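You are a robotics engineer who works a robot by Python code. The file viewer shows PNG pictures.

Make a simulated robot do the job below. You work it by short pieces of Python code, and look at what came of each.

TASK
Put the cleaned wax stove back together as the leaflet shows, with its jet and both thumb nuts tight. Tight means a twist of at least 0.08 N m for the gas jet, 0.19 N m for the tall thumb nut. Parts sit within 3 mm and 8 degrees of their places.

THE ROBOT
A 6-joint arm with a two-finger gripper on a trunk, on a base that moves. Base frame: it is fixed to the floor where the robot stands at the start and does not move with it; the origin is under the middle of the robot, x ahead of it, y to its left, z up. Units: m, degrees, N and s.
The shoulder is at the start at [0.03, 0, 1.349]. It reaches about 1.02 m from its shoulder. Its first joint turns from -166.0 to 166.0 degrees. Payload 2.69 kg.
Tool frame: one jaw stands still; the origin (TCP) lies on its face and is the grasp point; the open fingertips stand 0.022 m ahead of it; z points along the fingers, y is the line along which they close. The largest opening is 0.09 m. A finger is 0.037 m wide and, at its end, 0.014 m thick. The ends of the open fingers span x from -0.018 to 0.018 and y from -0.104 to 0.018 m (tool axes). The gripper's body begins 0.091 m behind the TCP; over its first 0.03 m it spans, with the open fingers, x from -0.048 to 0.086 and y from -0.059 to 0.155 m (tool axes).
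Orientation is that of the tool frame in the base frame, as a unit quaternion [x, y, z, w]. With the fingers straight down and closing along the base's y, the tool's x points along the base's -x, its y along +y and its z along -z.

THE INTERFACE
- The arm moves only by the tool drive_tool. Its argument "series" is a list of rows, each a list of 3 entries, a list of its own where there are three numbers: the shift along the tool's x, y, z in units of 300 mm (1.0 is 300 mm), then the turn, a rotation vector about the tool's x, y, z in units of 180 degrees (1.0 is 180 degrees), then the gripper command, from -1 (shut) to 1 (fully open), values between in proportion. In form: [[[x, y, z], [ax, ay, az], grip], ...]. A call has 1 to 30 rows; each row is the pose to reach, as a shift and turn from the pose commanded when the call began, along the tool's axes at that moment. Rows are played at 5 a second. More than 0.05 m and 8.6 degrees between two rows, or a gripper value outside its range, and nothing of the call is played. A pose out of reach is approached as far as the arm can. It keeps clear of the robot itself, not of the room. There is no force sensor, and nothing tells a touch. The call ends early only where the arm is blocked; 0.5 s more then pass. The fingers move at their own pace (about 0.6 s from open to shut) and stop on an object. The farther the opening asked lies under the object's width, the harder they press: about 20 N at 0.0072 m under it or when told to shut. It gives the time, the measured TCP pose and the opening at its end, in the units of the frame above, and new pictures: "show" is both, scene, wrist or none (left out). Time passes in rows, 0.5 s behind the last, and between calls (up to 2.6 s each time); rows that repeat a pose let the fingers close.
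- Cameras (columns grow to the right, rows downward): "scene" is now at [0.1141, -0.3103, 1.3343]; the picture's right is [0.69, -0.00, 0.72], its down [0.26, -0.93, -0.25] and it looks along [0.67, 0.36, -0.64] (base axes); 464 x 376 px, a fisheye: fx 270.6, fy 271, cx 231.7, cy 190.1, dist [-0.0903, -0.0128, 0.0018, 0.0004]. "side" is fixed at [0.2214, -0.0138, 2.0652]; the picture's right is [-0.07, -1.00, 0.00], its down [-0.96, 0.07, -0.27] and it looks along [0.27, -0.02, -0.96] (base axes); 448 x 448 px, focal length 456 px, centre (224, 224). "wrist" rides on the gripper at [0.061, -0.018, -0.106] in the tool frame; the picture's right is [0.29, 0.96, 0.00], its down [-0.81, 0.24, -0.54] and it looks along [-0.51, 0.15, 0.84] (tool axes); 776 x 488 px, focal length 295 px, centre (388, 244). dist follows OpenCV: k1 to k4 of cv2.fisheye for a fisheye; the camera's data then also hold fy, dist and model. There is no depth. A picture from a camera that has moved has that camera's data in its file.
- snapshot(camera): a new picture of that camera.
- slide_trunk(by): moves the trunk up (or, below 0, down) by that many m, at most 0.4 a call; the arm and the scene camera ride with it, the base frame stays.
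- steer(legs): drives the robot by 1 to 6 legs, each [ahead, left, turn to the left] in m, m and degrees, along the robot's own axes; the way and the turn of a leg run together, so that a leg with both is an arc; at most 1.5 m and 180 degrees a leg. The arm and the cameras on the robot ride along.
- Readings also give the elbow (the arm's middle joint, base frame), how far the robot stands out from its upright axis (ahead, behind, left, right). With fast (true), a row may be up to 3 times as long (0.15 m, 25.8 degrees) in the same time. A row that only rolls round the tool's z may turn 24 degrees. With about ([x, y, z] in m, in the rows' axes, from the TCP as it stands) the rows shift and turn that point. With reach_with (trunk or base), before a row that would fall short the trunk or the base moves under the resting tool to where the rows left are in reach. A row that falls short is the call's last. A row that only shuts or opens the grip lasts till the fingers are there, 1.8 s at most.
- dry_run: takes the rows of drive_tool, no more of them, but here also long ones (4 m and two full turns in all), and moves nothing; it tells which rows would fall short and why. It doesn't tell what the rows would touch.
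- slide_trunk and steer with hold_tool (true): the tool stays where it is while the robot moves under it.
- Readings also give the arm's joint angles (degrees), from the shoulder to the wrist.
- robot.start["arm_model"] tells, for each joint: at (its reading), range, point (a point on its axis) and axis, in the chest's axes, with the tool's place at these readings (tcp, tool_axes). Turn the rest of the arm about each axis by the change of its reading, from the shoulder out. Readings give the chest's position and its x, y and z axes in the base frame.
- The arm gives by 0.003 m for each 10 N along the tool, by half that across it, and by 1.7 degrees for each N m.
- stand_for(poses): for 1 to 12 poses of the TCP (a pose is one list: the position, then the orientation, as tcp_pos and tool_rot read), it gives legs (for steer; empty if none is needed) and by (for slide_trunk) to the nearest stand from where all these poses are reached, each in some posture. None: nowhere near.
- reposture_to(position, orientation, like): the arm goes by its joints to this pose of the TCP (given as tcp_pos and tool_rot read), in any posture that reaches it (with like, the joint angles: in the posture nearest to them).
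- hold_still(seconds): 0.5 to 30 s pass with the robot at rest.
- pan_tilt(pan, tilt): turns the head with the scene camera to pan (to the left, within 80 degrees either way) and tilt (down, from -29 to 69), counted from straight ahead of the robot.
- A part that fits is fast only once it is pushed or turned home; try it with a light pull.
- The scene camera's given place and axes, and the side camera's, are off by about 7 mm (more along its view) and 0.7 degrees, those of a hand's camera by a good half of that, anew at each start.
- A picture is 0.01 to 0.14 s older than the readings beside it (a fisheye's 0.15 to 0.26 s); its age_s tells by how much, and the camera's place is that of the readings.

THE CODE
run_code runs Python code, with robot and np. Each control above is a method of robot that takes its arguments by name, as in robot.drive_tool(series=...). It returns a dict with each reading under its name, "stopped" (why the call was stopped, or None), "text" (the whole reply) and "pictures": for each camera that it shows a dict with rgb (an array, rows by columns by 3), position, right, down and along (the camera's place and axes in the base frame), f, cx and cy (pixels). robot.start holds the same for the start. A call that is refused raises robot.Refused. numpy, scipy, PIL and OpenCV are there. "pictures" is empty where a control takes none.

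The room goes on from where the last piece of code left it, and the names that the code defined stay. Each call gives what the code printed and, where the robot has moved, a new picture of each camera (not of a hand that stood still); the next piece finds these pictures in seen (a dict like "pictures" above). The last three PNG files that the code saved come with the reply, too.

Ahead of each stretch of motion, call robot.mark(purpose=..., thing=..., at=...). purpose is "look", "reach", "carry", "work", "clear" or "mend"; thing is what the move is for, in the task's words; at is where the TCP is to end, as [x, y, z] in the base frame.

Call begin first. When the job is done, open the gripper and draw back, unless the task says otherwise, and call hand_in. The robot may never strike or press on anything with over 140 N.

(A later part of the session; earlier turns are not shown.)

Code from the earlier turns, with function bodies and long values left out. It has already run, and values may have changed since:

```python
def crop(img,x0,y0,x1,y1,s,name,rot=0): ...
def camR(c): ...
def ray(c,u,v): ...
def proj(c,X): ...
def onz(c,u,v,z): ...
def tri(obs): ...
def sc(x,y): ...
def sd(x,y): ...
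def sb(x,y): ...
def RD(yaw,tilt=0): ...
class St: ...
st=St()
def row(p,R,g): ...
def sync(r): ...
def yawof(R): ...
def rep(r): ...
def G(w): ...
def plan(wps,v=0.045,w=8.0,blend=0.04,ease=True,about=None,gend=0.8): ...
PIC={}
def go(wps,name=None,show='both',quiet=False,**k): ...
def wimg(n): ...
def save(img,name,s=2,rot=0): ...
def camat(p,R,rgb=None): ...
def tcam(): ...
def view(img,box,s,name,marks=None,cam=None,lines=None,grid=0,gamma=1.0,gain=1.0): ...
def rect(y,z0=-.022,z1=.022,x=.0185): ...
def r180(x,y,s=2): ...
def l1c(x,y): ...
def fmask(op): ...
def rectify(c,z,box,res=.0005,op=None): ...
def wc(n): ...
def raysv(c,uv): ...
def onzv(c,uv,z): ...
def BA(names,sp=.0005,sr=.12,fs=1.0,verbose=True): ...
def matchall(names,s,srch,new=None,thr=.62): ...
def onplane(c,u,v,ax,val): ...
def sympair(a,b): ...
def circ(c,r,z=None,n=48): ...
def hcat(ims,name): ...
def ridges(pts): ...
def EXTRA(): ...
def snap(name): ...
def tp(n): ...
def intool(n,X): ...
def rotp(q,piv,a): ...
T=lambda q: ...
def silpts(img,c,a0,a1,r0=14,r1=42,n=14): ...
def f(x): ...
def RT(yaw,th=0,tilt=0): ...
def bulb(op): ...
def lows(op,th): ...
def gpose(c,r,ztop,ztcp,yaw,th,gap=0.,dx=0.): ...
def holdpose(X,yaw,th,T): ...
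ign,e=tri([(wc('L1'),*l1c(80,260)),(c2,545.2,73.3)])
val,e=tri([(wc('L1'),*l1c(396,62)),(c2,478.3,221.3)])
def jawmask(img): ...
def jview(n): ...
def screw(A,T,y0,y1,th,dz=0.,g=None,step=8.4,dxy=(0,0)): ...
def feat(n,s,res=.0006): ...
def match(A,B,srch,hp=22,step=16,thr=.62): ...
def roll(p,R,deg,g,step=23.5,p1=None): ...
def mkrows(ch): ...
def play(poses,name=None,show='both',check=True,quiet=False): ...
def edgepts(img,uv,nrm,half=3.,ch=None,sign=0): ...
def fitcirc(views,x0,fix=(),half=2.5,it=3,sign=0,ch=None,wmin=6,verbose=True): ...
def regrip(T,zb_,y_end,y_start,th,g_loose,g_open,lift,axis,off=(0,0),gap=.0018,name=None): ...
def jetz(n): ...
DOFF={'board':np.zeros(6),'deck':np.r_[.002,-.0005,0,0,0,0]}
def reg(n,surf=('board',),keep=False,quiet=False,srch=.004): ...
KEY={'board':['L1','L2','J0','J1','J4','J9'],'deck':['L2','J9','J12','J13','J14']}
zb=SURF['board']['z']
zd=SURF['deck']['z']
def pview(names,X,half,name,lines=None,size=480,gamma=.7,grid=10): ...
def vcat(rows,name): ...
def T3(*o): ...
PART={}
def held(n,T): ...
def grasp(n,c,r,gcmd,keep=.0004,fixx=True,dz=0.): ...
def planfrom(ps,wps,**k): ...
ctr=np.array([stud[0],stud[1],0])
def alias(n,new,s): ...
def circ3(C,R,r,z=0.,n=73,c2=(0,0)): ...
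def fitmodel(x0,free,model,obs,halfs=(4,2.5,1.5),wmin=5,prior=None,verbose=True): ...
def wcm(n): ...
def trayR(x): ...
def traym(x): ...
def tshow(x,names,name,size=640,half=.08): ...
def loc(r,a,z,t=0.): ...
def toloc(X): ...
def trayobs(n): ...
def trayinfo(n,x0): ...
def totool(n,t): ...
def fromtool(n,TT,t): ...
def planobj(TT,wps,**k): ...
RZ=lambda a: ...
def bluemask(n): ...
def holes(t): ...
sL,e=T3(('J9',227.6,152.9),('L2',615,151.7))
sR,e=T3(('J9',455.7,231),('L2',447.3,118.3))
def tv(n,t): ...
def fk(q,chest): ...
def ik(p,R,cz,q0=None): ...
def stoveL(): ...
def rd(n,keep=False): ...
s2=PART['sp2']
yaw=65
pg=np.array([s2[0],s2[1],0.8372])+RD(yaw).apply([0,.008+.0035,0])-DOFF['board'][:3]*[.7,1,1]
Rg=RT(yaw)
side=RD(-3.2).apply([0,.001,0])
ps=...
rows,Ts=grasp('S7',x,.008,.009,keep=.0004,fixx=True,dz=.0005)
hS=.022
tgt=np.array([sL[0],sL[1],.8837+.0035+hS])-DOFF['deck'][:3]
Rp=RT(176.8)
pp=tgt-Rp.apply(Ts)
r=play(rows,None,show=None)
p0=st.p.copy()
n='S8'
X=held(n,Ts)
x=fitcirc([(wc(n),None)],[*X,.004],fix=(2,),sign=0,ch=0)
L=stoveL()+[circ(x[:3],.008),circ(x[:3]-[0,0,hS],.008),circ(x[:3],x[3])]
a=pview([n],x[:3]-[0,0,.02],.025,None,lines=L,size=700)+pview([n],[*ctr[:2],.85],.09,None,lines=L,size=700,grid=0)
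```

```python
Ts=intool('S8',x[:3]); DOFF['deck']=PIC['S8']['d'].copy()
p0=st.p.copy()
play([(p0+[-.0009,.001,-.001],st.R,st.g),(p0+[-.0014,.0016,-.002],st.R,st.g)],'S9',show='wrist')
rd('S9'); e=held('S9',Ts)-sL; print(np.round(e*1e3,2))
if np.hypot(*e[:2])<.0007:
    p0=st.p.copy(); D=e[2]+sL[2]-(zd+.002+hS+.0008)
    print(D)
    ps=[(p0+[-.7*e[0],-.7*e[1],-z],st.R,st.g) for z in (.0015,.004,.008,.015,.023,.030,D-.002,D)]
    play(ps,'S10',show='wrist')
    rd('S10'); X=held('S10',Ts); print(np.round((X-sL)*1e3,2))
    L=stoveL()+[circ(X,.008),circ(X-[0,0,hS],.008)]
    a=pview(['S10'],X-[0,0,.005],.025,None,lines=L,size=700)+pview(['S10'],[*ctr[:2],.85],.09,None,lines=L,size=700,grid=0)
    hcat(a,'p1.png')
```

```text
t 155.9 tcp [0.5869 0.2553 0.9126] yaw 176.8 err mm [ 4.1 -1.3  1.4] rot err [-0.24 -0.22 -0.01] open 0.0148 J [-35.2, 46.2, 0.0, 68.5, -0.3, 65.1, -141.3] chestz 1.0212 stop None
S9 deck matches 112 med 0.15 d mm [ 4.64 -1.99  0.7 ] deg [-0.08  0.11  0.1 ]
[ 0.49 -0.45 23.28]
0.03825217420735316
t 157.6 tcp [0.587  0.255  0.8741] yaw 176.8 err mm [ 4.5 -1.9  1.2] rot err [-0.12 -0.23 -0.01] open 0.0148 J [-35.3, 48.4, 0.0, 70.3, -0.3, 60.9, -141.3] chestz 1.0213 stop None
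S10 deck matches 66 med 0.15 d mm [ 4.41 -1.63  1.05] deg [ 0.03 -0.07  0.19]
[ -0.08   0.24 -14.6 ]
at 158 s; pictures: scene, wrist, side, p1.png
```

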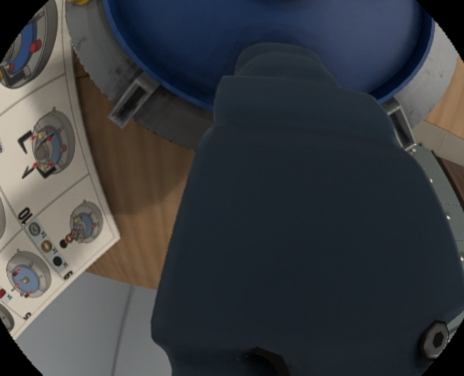

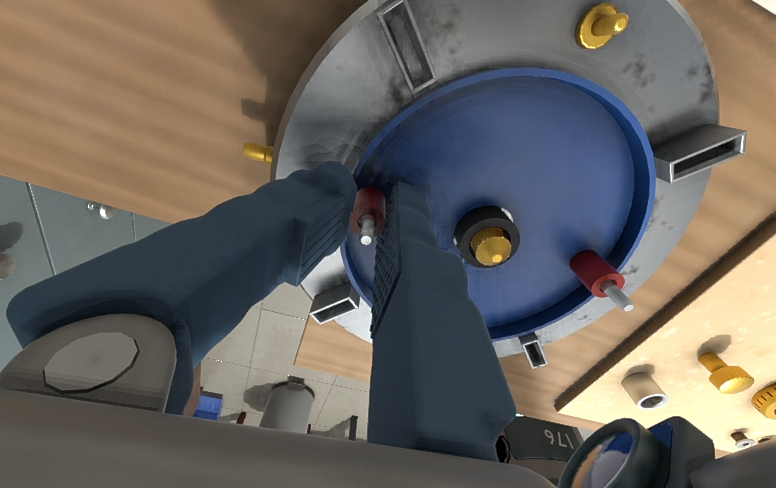

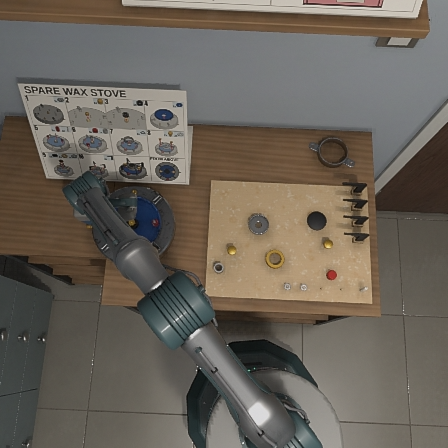

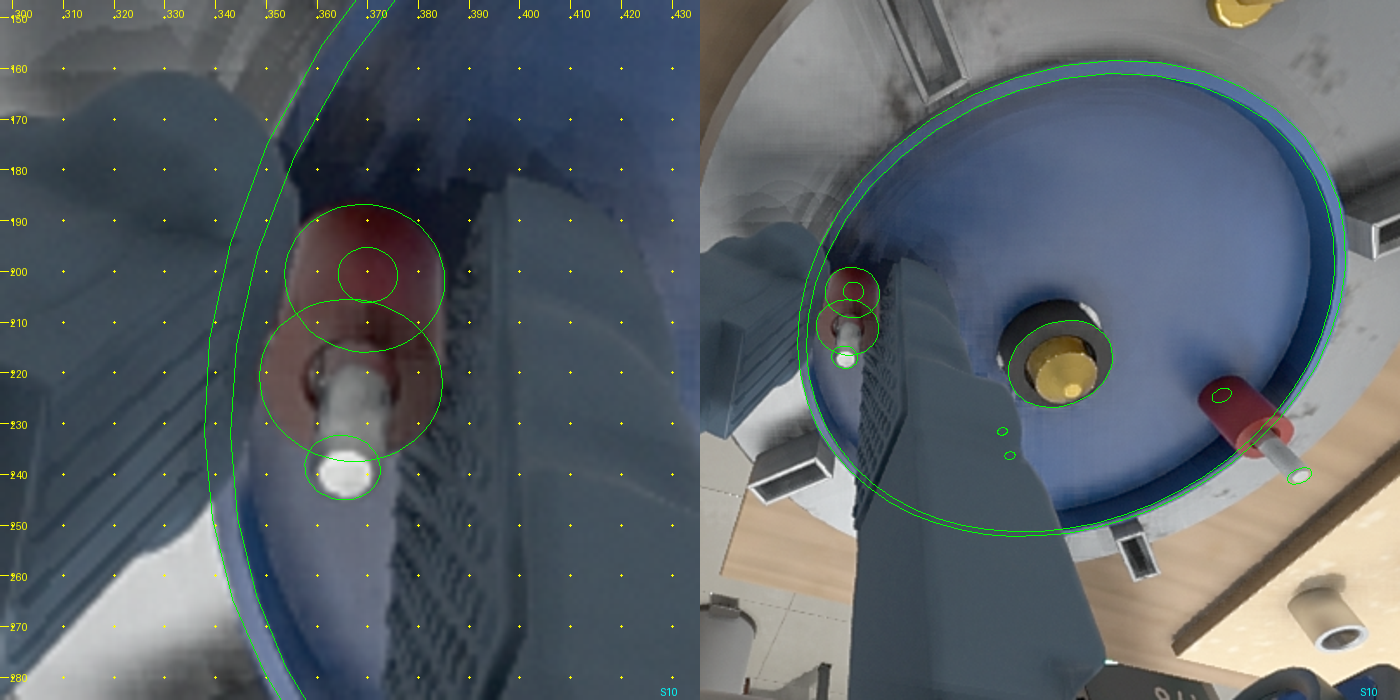

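```python
ig=PART['ign']; print(ig)
a=pview(['S7','L1'],ig[:3]-[0,0,.01],.025,None,lines=None,size=600,gamma=2.0)
sc=PIC['S7']['r']['pictures']['scene']['rgb']
a.append(view(sc,(150,70,240,160),600/90,None,gamma=1.0))
hcat(a,'p1.png')
save(wimg('L3'),'p2.png',s=2,rot=180)
```

```text
[ 0.3609 -0.4174  0.8556  0.0045]
at 158 s; pictures: p1.png, p2.png
```

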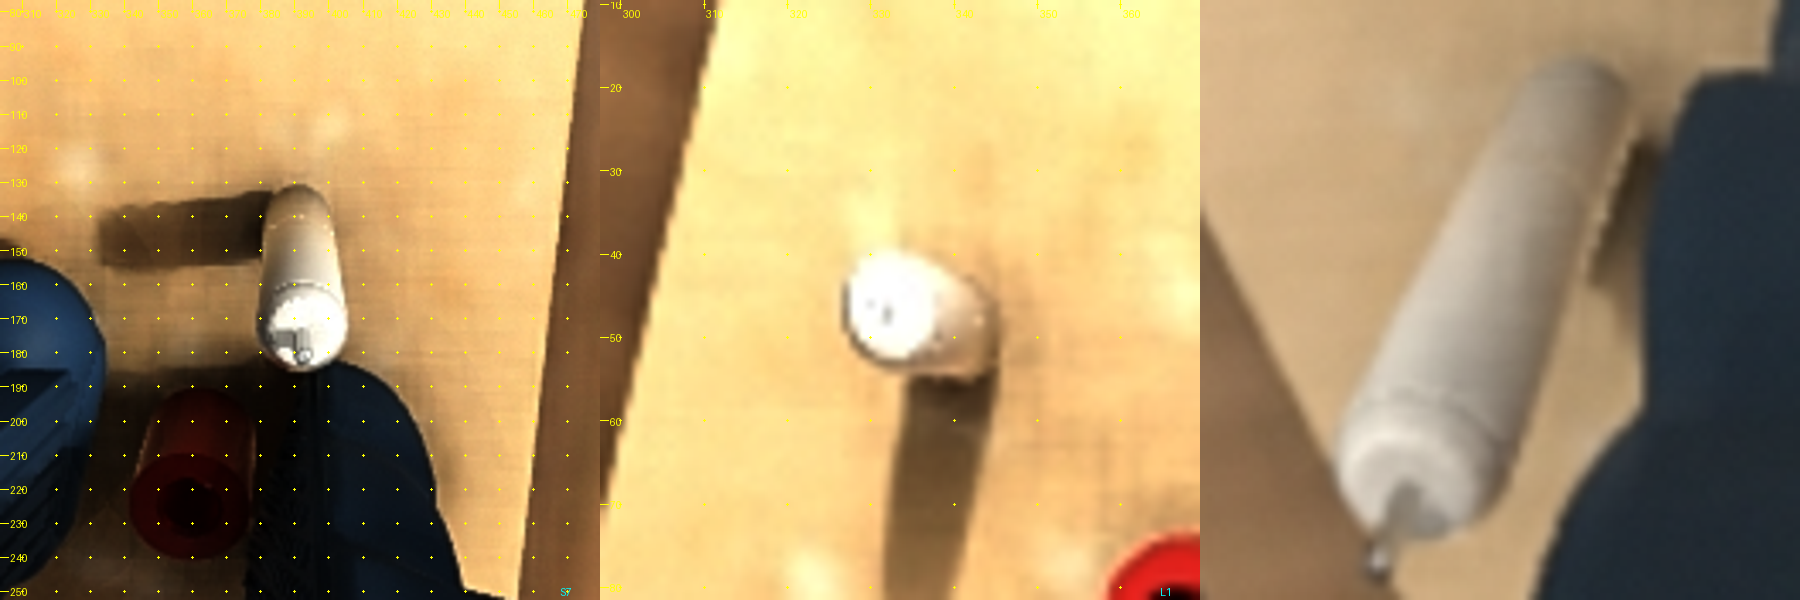

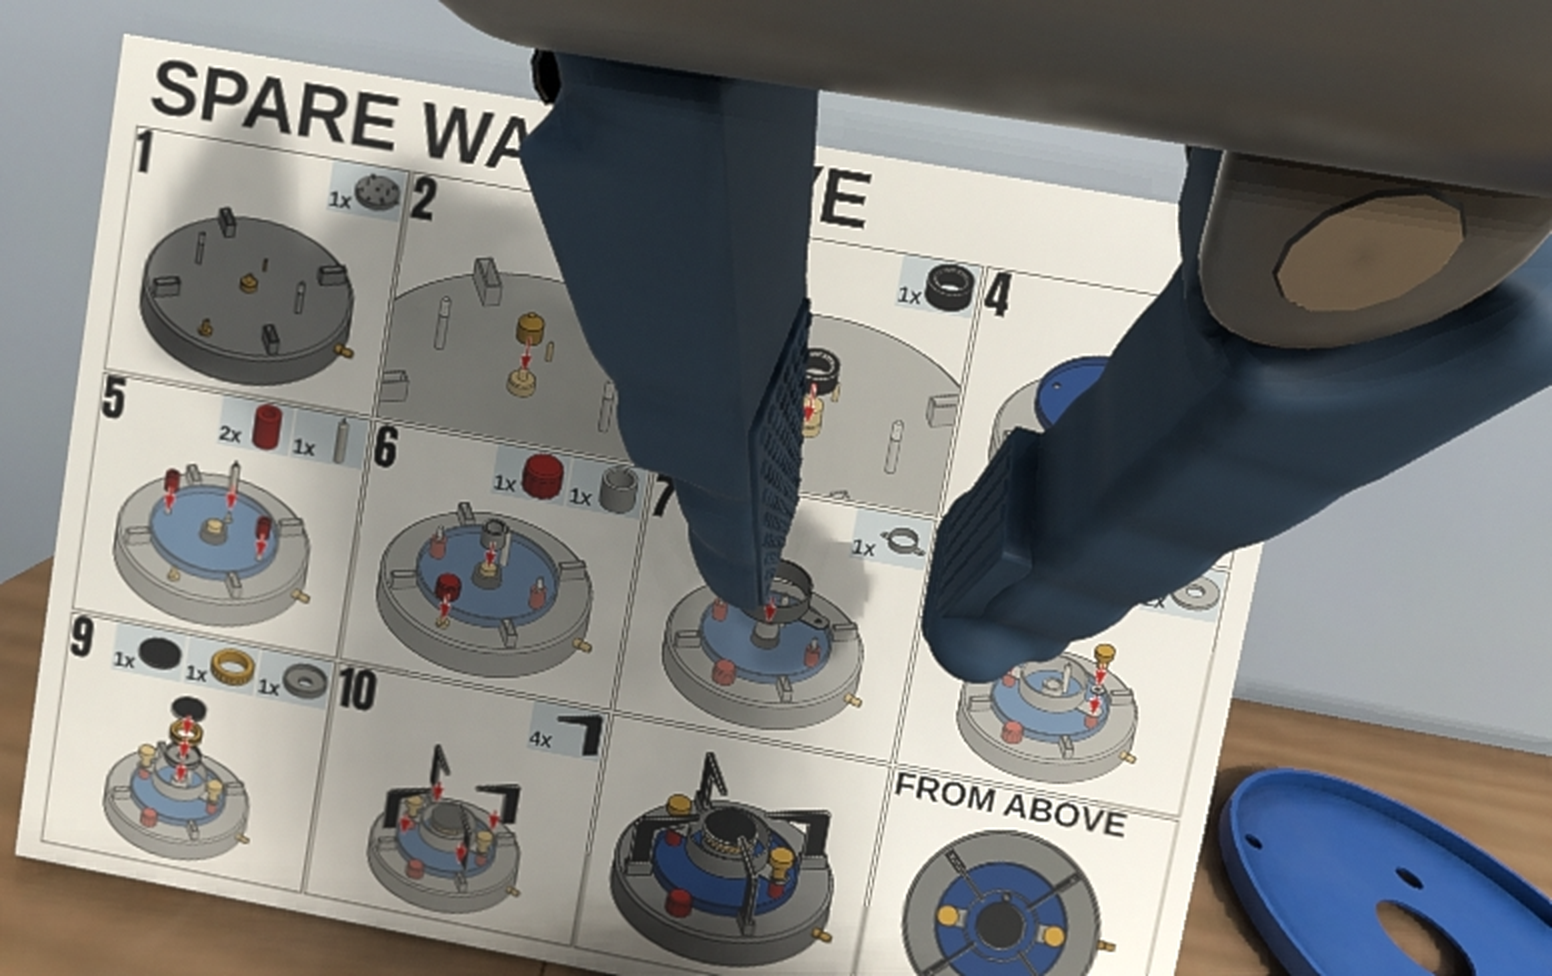

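```python
yaw=65
DOFF['board']=PIC['S7']['d'].copy(); DOFF['board'][3:]=0
pg=np.array([ig[0],ig[1],0.849])+RD(yaw).apply([0,.0045+.004,0])-DOFF['board'][:3]
Rg=RT(yaw)
def letgo(thing,op,up=.05,side=.001,name=None,op2=None):
    p0=st.p.copy(); s=RD(yawof(st.R)).apply([0,side,0]); op2=op2 or op
    robot.mark(purpose='clear',thing=thing,at=[float(a) for a in p0+[0,0,up]])
    ps=[(p0+s*.5+[0,0,.0003],st.R,G(op)),(p0+s+[0,0,.001],st.R,G(op)),(p0+s+[0,0,.008],st.R,G(op)),(p0+s+[0,0,.008+(up-.008)*.45],st.R,G(op)),(p0+s+[0,0,up],st.R,G(op2))]
    return play(ps,name,show='wrist' if name else None,quiet=True)
letgo('red spacer',.0205,name='S11')
robot.mark(purpose='reach',thing='white igniter',at=[float(a) for a in pg])
go([(pg+[0,0,.10],Rg,G(.0205)),(pg+[0,0,.04],Rg,None,.03),(pg,Rg,None,.012)],'I0',blend=[.04,.005])
reg('I0',('board',)); rd('S11')
a=pview(['I0'],ig[:3]-[0,0,.02],.03,None,lines=[circ(ig[:3]-[0,0,.002],.0045),circ([ig[0],ig[1],zb],.0045)],size=700,gamma=1.2)
X=np.array([*sL[:2],zd+.002+hS]); a+=pview(['S11'],X,.02,None,lines=stoveL()+[circ(X,.008),circ(X-[0,0,hS],.008)],size=700)
hcat(a,'p1.png'); print(np.round(intool('I0',ig[:3])*1e3,2))
```

```text
t 165.1 tcp [ 0.3545 -0.4132  0.8496] yaw 65.1 err mm [ 2.3 -0.6 -0.3] rot err [-0.35 -0.09  0.09] open 0.0211 J [40.5, 21.6, 0.0, 125.6, -0.2, 32.6, -105.3] chestz 1.0211 stop None
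I0 board matches 339 med 0.14 d mm [ 0.66 -1.04 -0.51] deg [-0.08  0.1   0.29]
S11 deck matches 123 med 0.15 d mm [ 5.48 -0.79 -0.35] deg [-0.04 -0.07  0.11]
[ 0.16 -8.87 -6.22]
at 165 s; pictures: scene, wrist, side, p1.png
```

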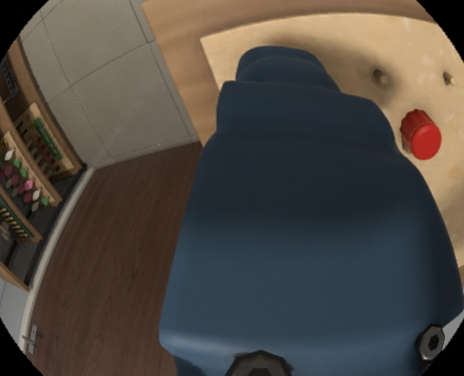

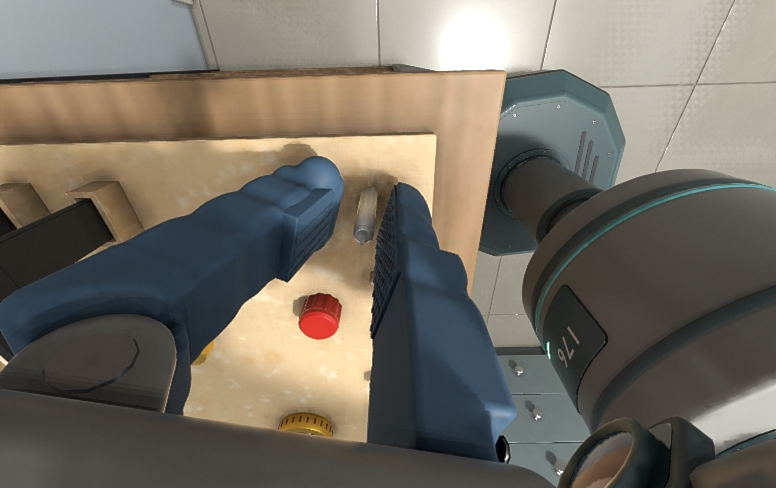

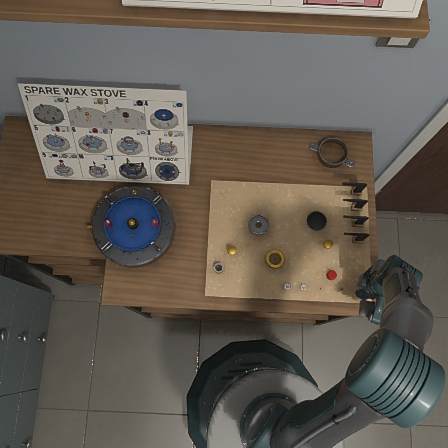

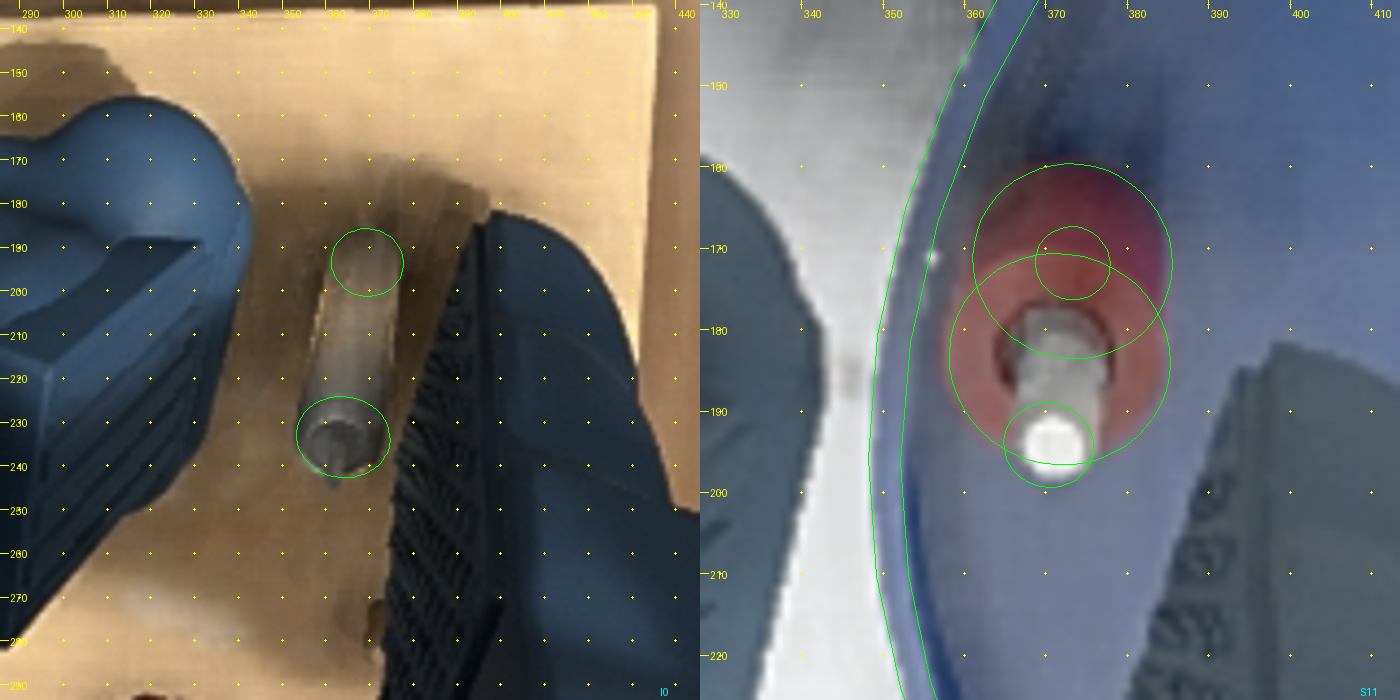

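```python
rows,Ti=grasp('I0',ig,.0045,.002,keep=.0005,fixx=False)
hI=ig[2]-zb
mid=(st.p+rows[0][0])/2+(rows[0][0]-st.p)*.15
rows=[(mid,st.R,G(.0205)),(rows[0][0],st.R,G(.016)),(rows[0][0],st.R,G(.012))]+rows[1:]
DOFF['deck']=np.array([.0044,.0,.0008,0,0,0])
tgt=np.array([ign[0],ign[1],.8585+.0035+hI])-DOFF['deck'][:3]
Rp=RT(-3.2); pp=tgt-Rp.apply(Ti)
robot.mark(purpose='reach',thing='white igniter',at=[float(a) for a in rows[-1][0]])
r=play(rows,'I1',show='wrist')
assert .005<r['opening']<.0105
reg('I1',('board',)); X=held('I1',Ti)
pview(['I1'],ig[:3]-[0,0,.02],.03,'p1.png',lines=[circ(X-[0,0,.002],.0045),circ(X-[0,0,hI],.0045)],size=700,gamma=1.0)
print(np.round((X-ig[:3])*1e3,2))
```

```text
gap 4.4 T [ 0.2 -4.5 -6.2]
t 167.1 tcp [ 0.358  -0.4163  0.8504] yaw 64.9 err mm [ 2.3 -2.1  0.5] rot err [ 0.06 -0.1  -0.07] open 0.0077 J [40.4, 22.0, 0.0, 124.9, 0.1, 32.9, -105.3] chestz 1.0211 stop None
I1 board matches 320 med 0.13 d mm [ 1.04 -1.27 -0.  ] deg [-0.04 -0.03  0.15]
[-0.1  -0.05  0.52]
at 167 s; pictures: scene, wrist, side, p1.png
```

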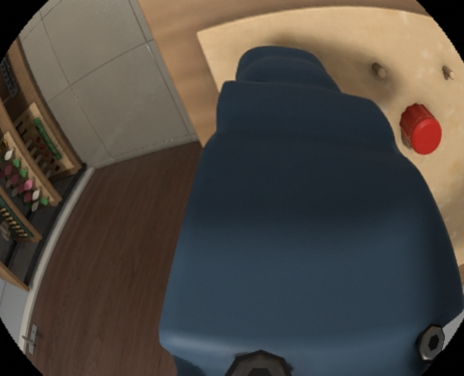

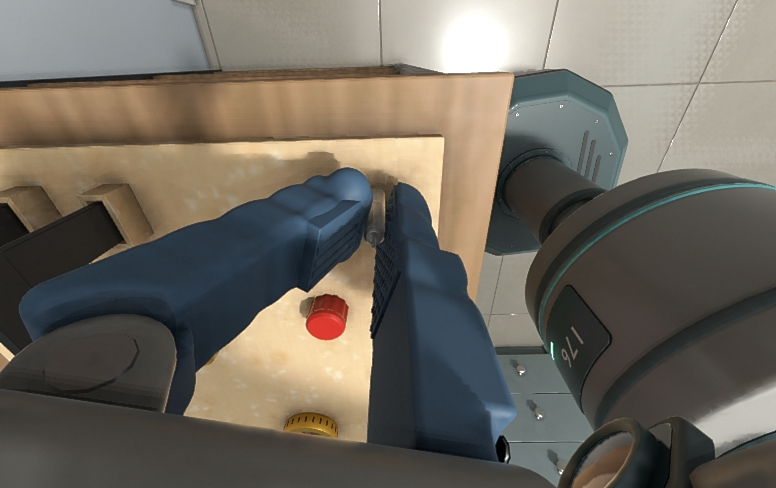

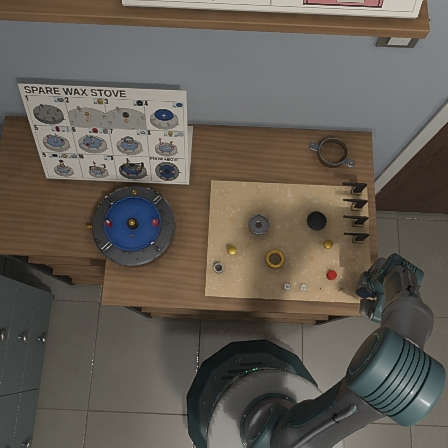

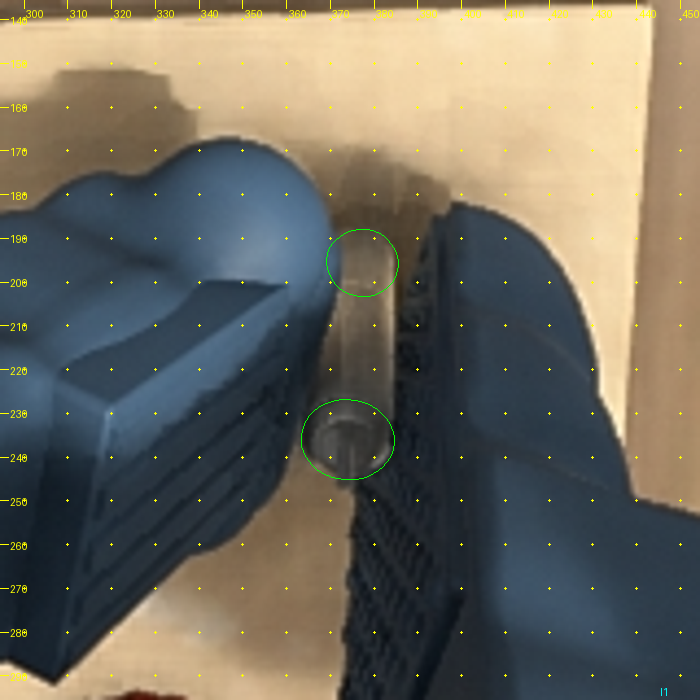

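```python
Ti=intool('I1',ig[:3]); Ti[1]=-.0042; print(Ti)
pp=tgt-Rp.apply(Ti)
robot.mark(purpose='carry',thing='white igniter',at=[float(a) for a in pp-[0,0,.018]])
p0=st.p.copy()
go([(p0+[0,0,.09],None,None,.03),(pp+[-.012,-.02,.035],Rp,None),(pp,Rp,None,.02)],'I2',blend=[.035,.02])
rd('I2'); X=held('I2',Ti); print(np.round((X-[0,0,hI]-ign)*1e3,2))
L=stoveL()+[circ(X-[0,0,.002],.0045),circ(X-[0,0,hI],.0045)]
a=pview(['I2'],X-[0,0,.03],.025,None,lines=L,size=700)+pview(['I2'],X-[0,0,.03],.025,None,lines=None,size=700,gamma=.5,grid=0)
hcat(a,'p1.png')
pview(['S3','S5','S6'],ign-[0,0,.007],.012,'p2.png',lines=L[:-2],size=500)
```

```text
[ 0.0001 -0.0042 -0.0057]
t 172.3 tcp [0.5498 0.203  0.9021] yaw -3.2 err mm [ 4.6 -3.1  1. ] rot err [-0.12 -0.11 -0.01] open 0.0077 J [-33.3, 38.4, 0.0, 84.7, -0.2, 56.7, 36.7] chestz 1.0206 stop None
I2 deck matches 166 med 0.23 d mm [ 5.95 -1.05  0.71] deg [0.04 0.02 0.15]
[ 1.56 -1.05  3.39]
at 172 s; pictures: scene, wrist, side, p1.png, p2.png
```

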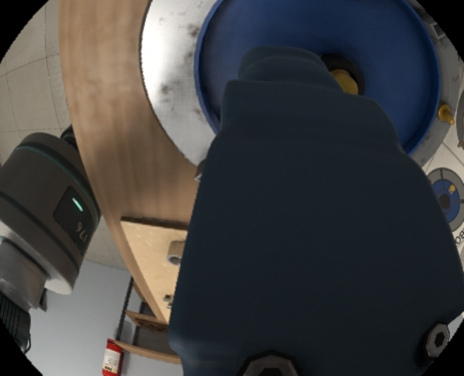

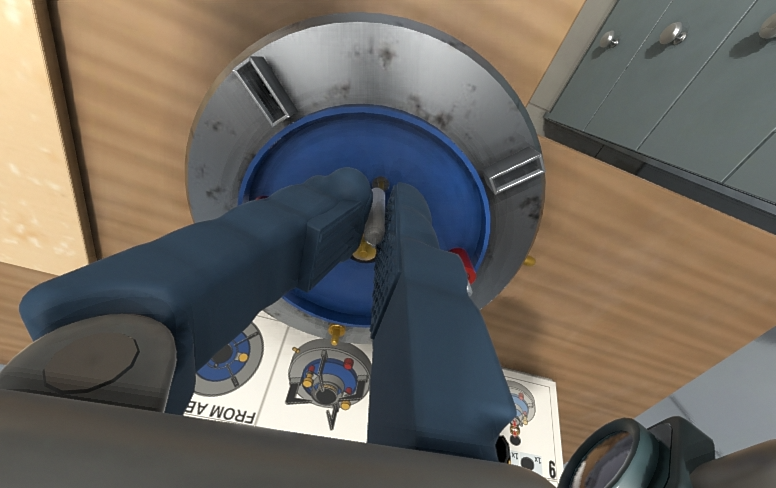

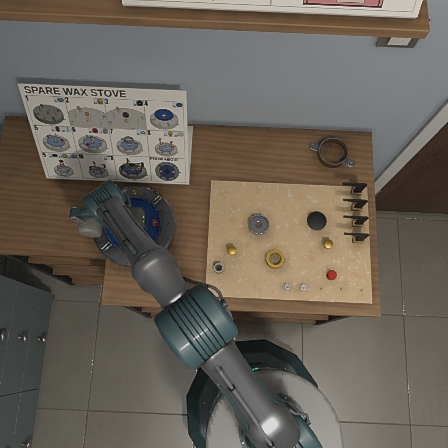

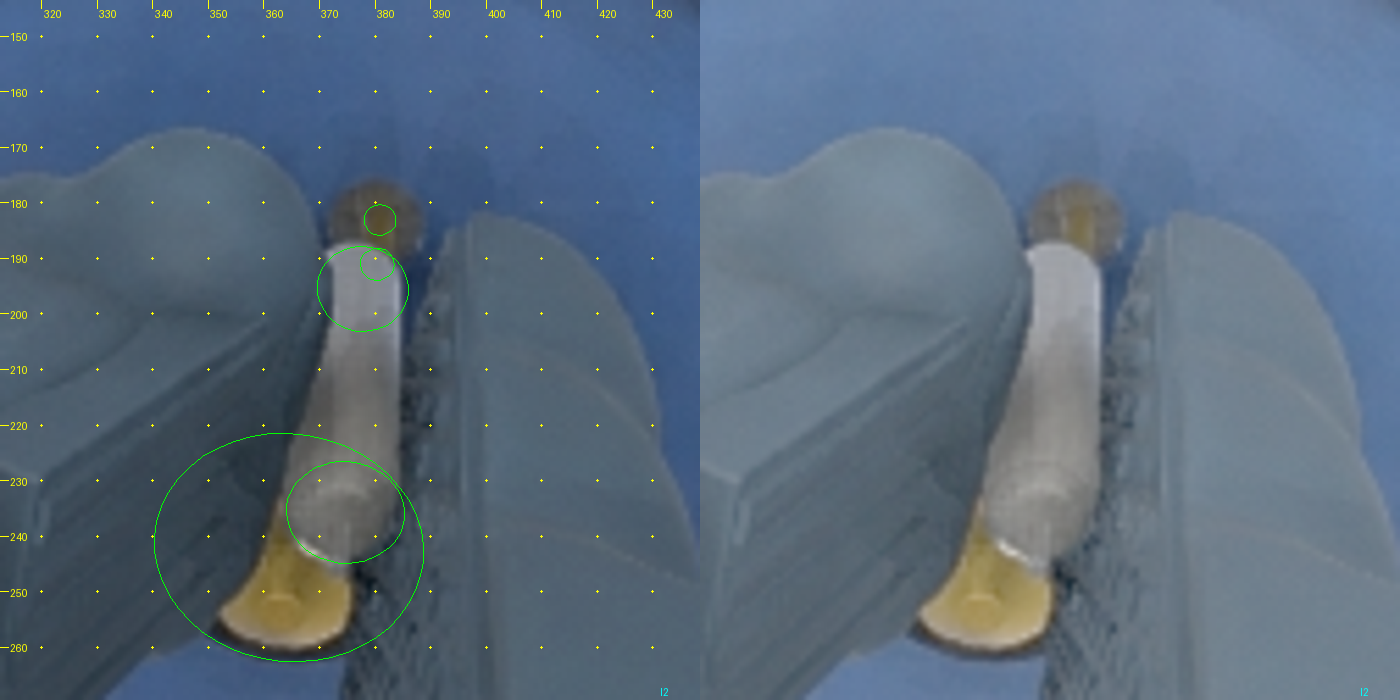

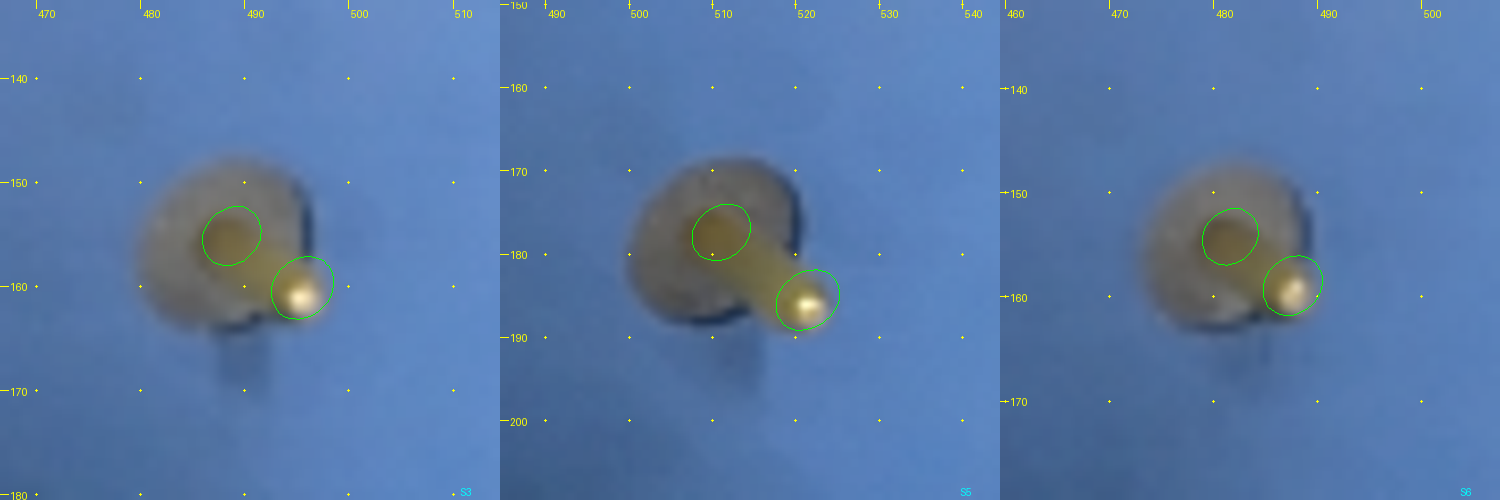

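```python
ign=np.array([.54965,.2019,.8585])
Xb=X-[0,0,hI]
for r_ in (.0045,.0042):
    x=fitcirc([(wc('I2'),(-15,125))],[*Xb,r_],fix=(2,3),sign=0,ch=0); print(np.round((x[:3]-Xb)*1e3,2),np.round((x[:3]-ign)*1e3,2))
x0=fitcirc([(wc('S7'),(0,180)),(wc('I0'),(0,180))],[ig[0],ig[1],zb,.0045],fix=(2,),sign=0,ch=2)
x=fitcirc([(wc('I2'),(-15,125))],[*Xb,x0[3]],fix=(2,3),sign=0,ch=0); print(np.round((x[:3]-Xb)*1e3,2),np.round((x[:3]-ign)*1e3,2))
a=pview(['I2'],Xb,.01,None,lines=[circ(x[:3],x[3]),circ([*ign[:2],zd],.0017),circ(ign,.0017)],size=600)+pview(['S7','I0'],x0[:3],.01,None,lines=[circ(x0[:3],x0[3])],size=600)
hcat(a,'p1.png')
```

```text
circle [550.7  200.07 861.91   4.5 ] n 28 med 0.08
[-0.18 -0.76  0.  ] [ 1.05 -1.83  3.41]
circle [550.38 200.23 861.91   4.2 ] n 28 med 0.11
[-0.5 -0.6  0. ] [ 0.73 -1.67  3.41]
circle [ 361.25 -417.93  810.04    4.21] n 69 med 0.11
circle [550.39 200.23 861.91   4.21] n 28 med 0.11
[-0.49 -0.61  0.  ] [ 0.74 -1.67  3.41]
at 172 s; pictures: p1.png
```

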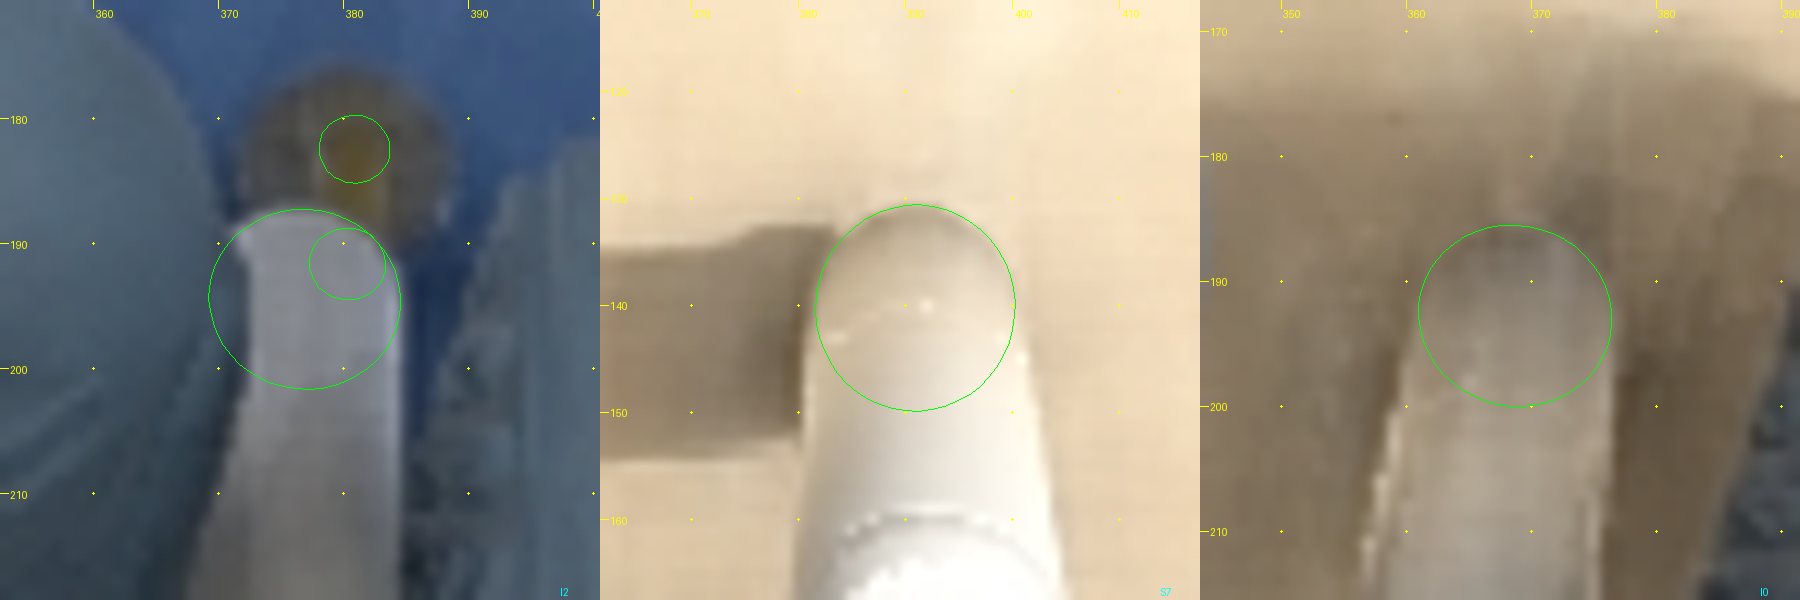

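```python
Tb=intool('I2',x[:3]+[.0001,-.00005,0]); DOFF['deck']=PIC['I2']['d'].copy()
p0=st.p.copy()
play([(p0+[-.0005,.001,-.001],st.R,st.g),(p0+[-.0008,.00165,-.0022],st.R,st.g)],'I3',show='wrist')
rd('I3'); e=held('I3',Tb)-ign; print(np.round(e*1e3,2))
if np.hypot(*e[:2])<.0006:
    p0=st.p.copy(); D=.0065
    ps=[(p0+[-.7*e[0],-.7*e[1],-z],st.R,st.g) for z in (.0012,.003,.005,D)]
    play(ps,'I4',show='wrist')
    rd('I4'); X=held('I4',Tb); print(np.round((X-ign)*1e3,2))
    L=stoveL()+[circ(X,.0043),circ(held('I4',Ti)-[0,0,.002],.0045)]
    a=pview(['I3','I4'],X+[0,0,.01],.025,None,lines=L,size=700)
    hcat(a,'p1.png')
```

```text
t 173.0 tcp [0.5501 0.2063 0.8997] yaw -3.2 err mm [ 5.7 -1.4  0.8] rot err [-0.12 -0.11 -0.01] open 0.0077 J [-33.5, 38.6, 0.0, 84.7, -0.2, 56.5, 37.0] chestz 1.0206 stop None
I3 deck matches 162 med 0.25 d mm [ 5.72 -0.21  0.41] deg [-0.01  0.04  0.13]
[-0.2   0.73  0.92]
at 173 s; pictures: scene, wrist, side
```

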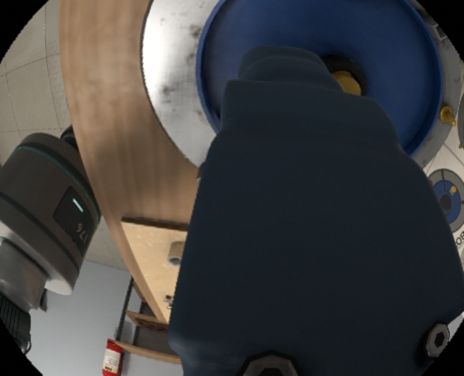

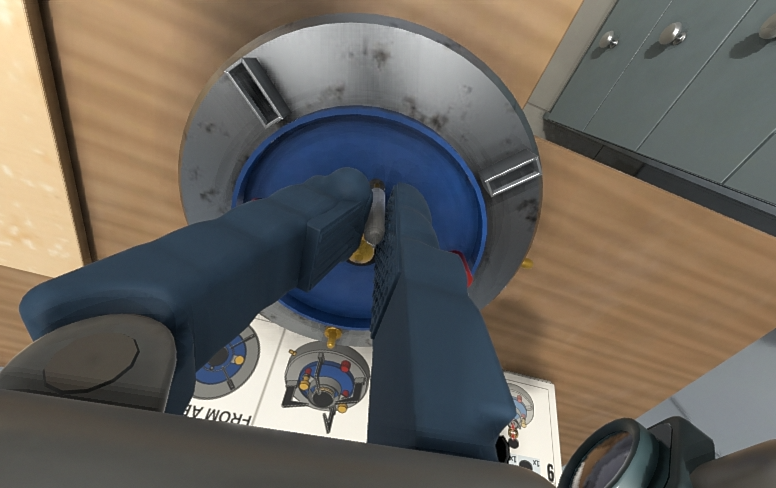

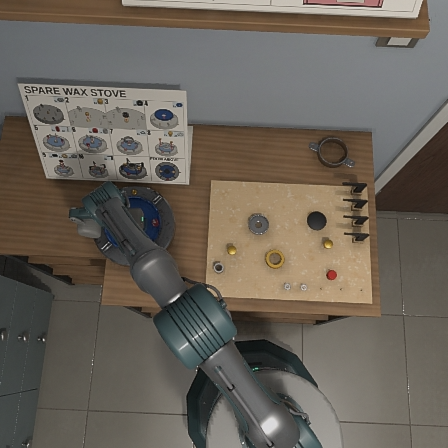

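```python
p0=st.p.copy(); D=.0065
ps=[(p0+[.00005,-.0004,-z],st.R,st.g) for z in (.0006,.002,.0042,D)]
play(ps,'I4',show='wrist')
rd('I4'); X=held('I4',Tb); print(np.round((X-ign)*1e3,2))
L=stoveL()+[circ(X,.0043),circ(held('I4',Ti)-[0,0,.002],.0045)]
a=pview(['I3','I4'],X+[0,0,.015],.025,None,lines=L,size=700)
hcat(a,'p1.png')
```

```text
t 174.2 tcp [0.5496 0.2047 0.8935] yaw -3.3 err mm [ 5.1 -2.6  1.1] rot err [-0.12 -0.23 -0.12] open 0.0077 J [-33.6, 38.8, 0.0, 85.4, -0.4, 55.4, 37.2] chestz 1.0206 stop None
I4 deck matches 149 med 0.25 d mm [ 4.82 -0.15  1.11] deg [ 0.   -0.03  0.14]
[-1.    0.4  -4.89]
at 174 s; pictures: scene, wrist, side, p1.png
```

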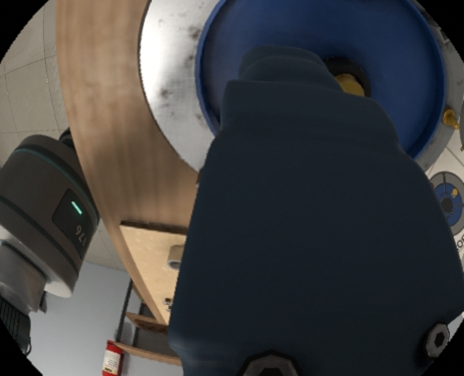

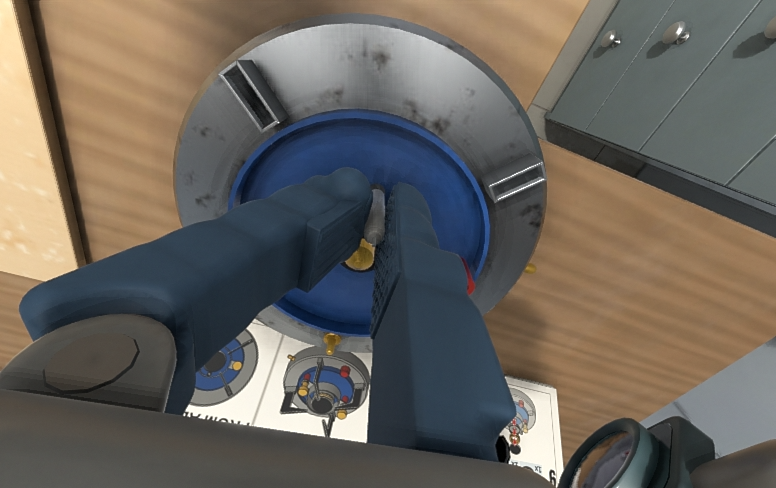

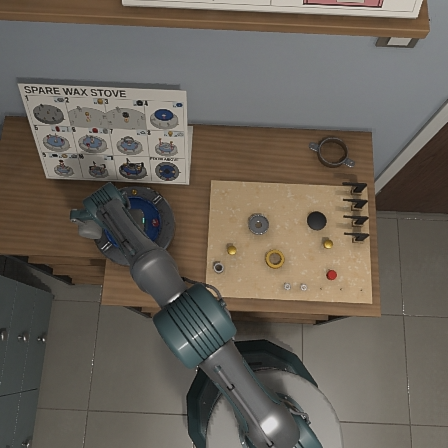

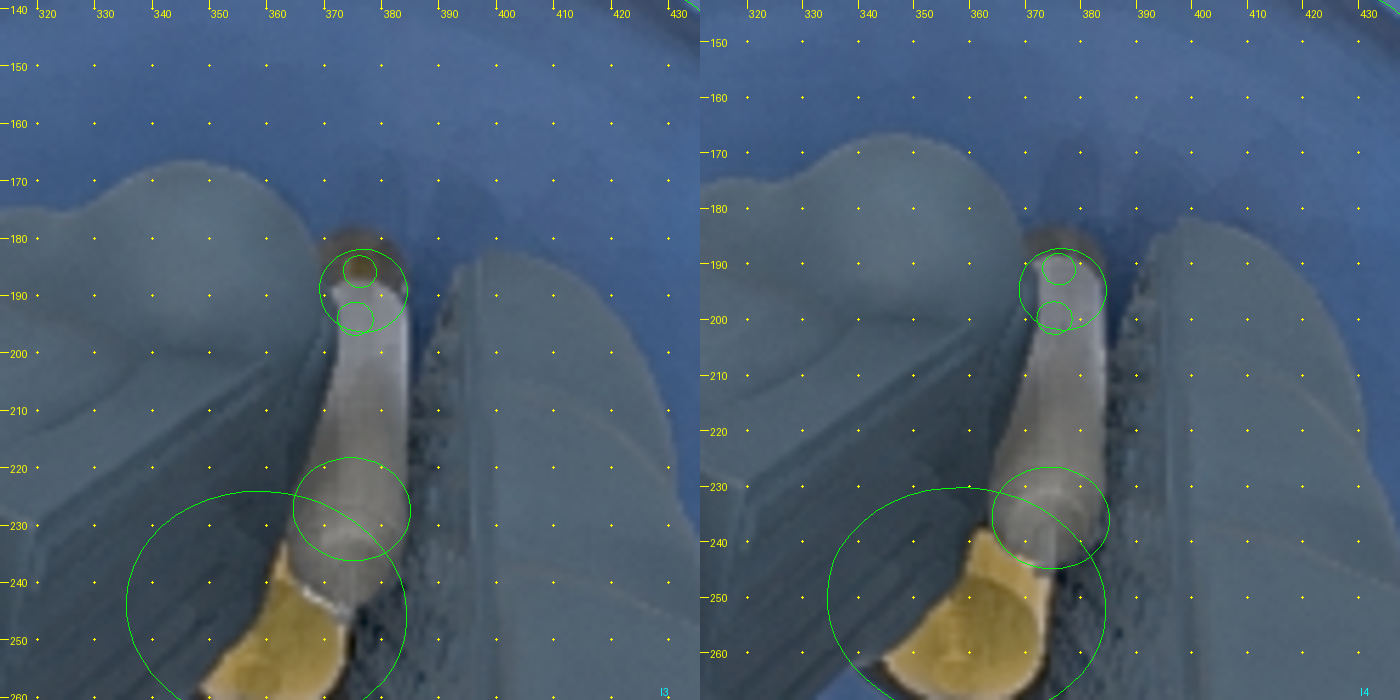

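```python
p0=st.p.copy()
ps=[(p0+[.0005,-.0001,-z],st.R,st.g) for z in (.002,.005,.008,.0095)]
play(ps,'I5',show='wrist')
rd('I5'); X=held('I5',Tb); print(np.round((X-[*ign[:2],zd])*1e3,2))
L=stoveL()+[circ(X,.0043),circ(held('I5',Ti)-[0,0,.002],.0045)]
a=pview(['I5'],X+[0,0,.015],.025,None,lines=L,size=700)
kn=PART['knob']
a+=pview(['S7','I0'],kn[:3]-[0,0,.008],.022,None,lines=[circ(kn[:3],kn[3])],size=600)
hcat(a,'p1.png')
a=pview(['S8','S10','S11','I5'],val-[0,0,.007],.016,'p2.png',lines=[circ(val,.003),circ([*val[:2],zd],.008)],size=480)
```

```text
t 175.1 tcp [0.5489 0.2052 0.8846] yaw -3.3 err mm [ 3.9 -2.   1.7] rot err [-0.12 -0.23 -0.12] open 0.0077 J [-33.5, 39.5, 0.0, 85.7, -0.2, 54.5, 36.9] chestz 1.0206 stop None
I5 deck matches 139 med 0.25 d mm [ 4.74 -0.15  0.82] deg [-0.03  0.07  0.06]
[-0.67  0.28 -0.21]
at 175 s; pictures: scene, wrist, side, p1.png, p2.png
```

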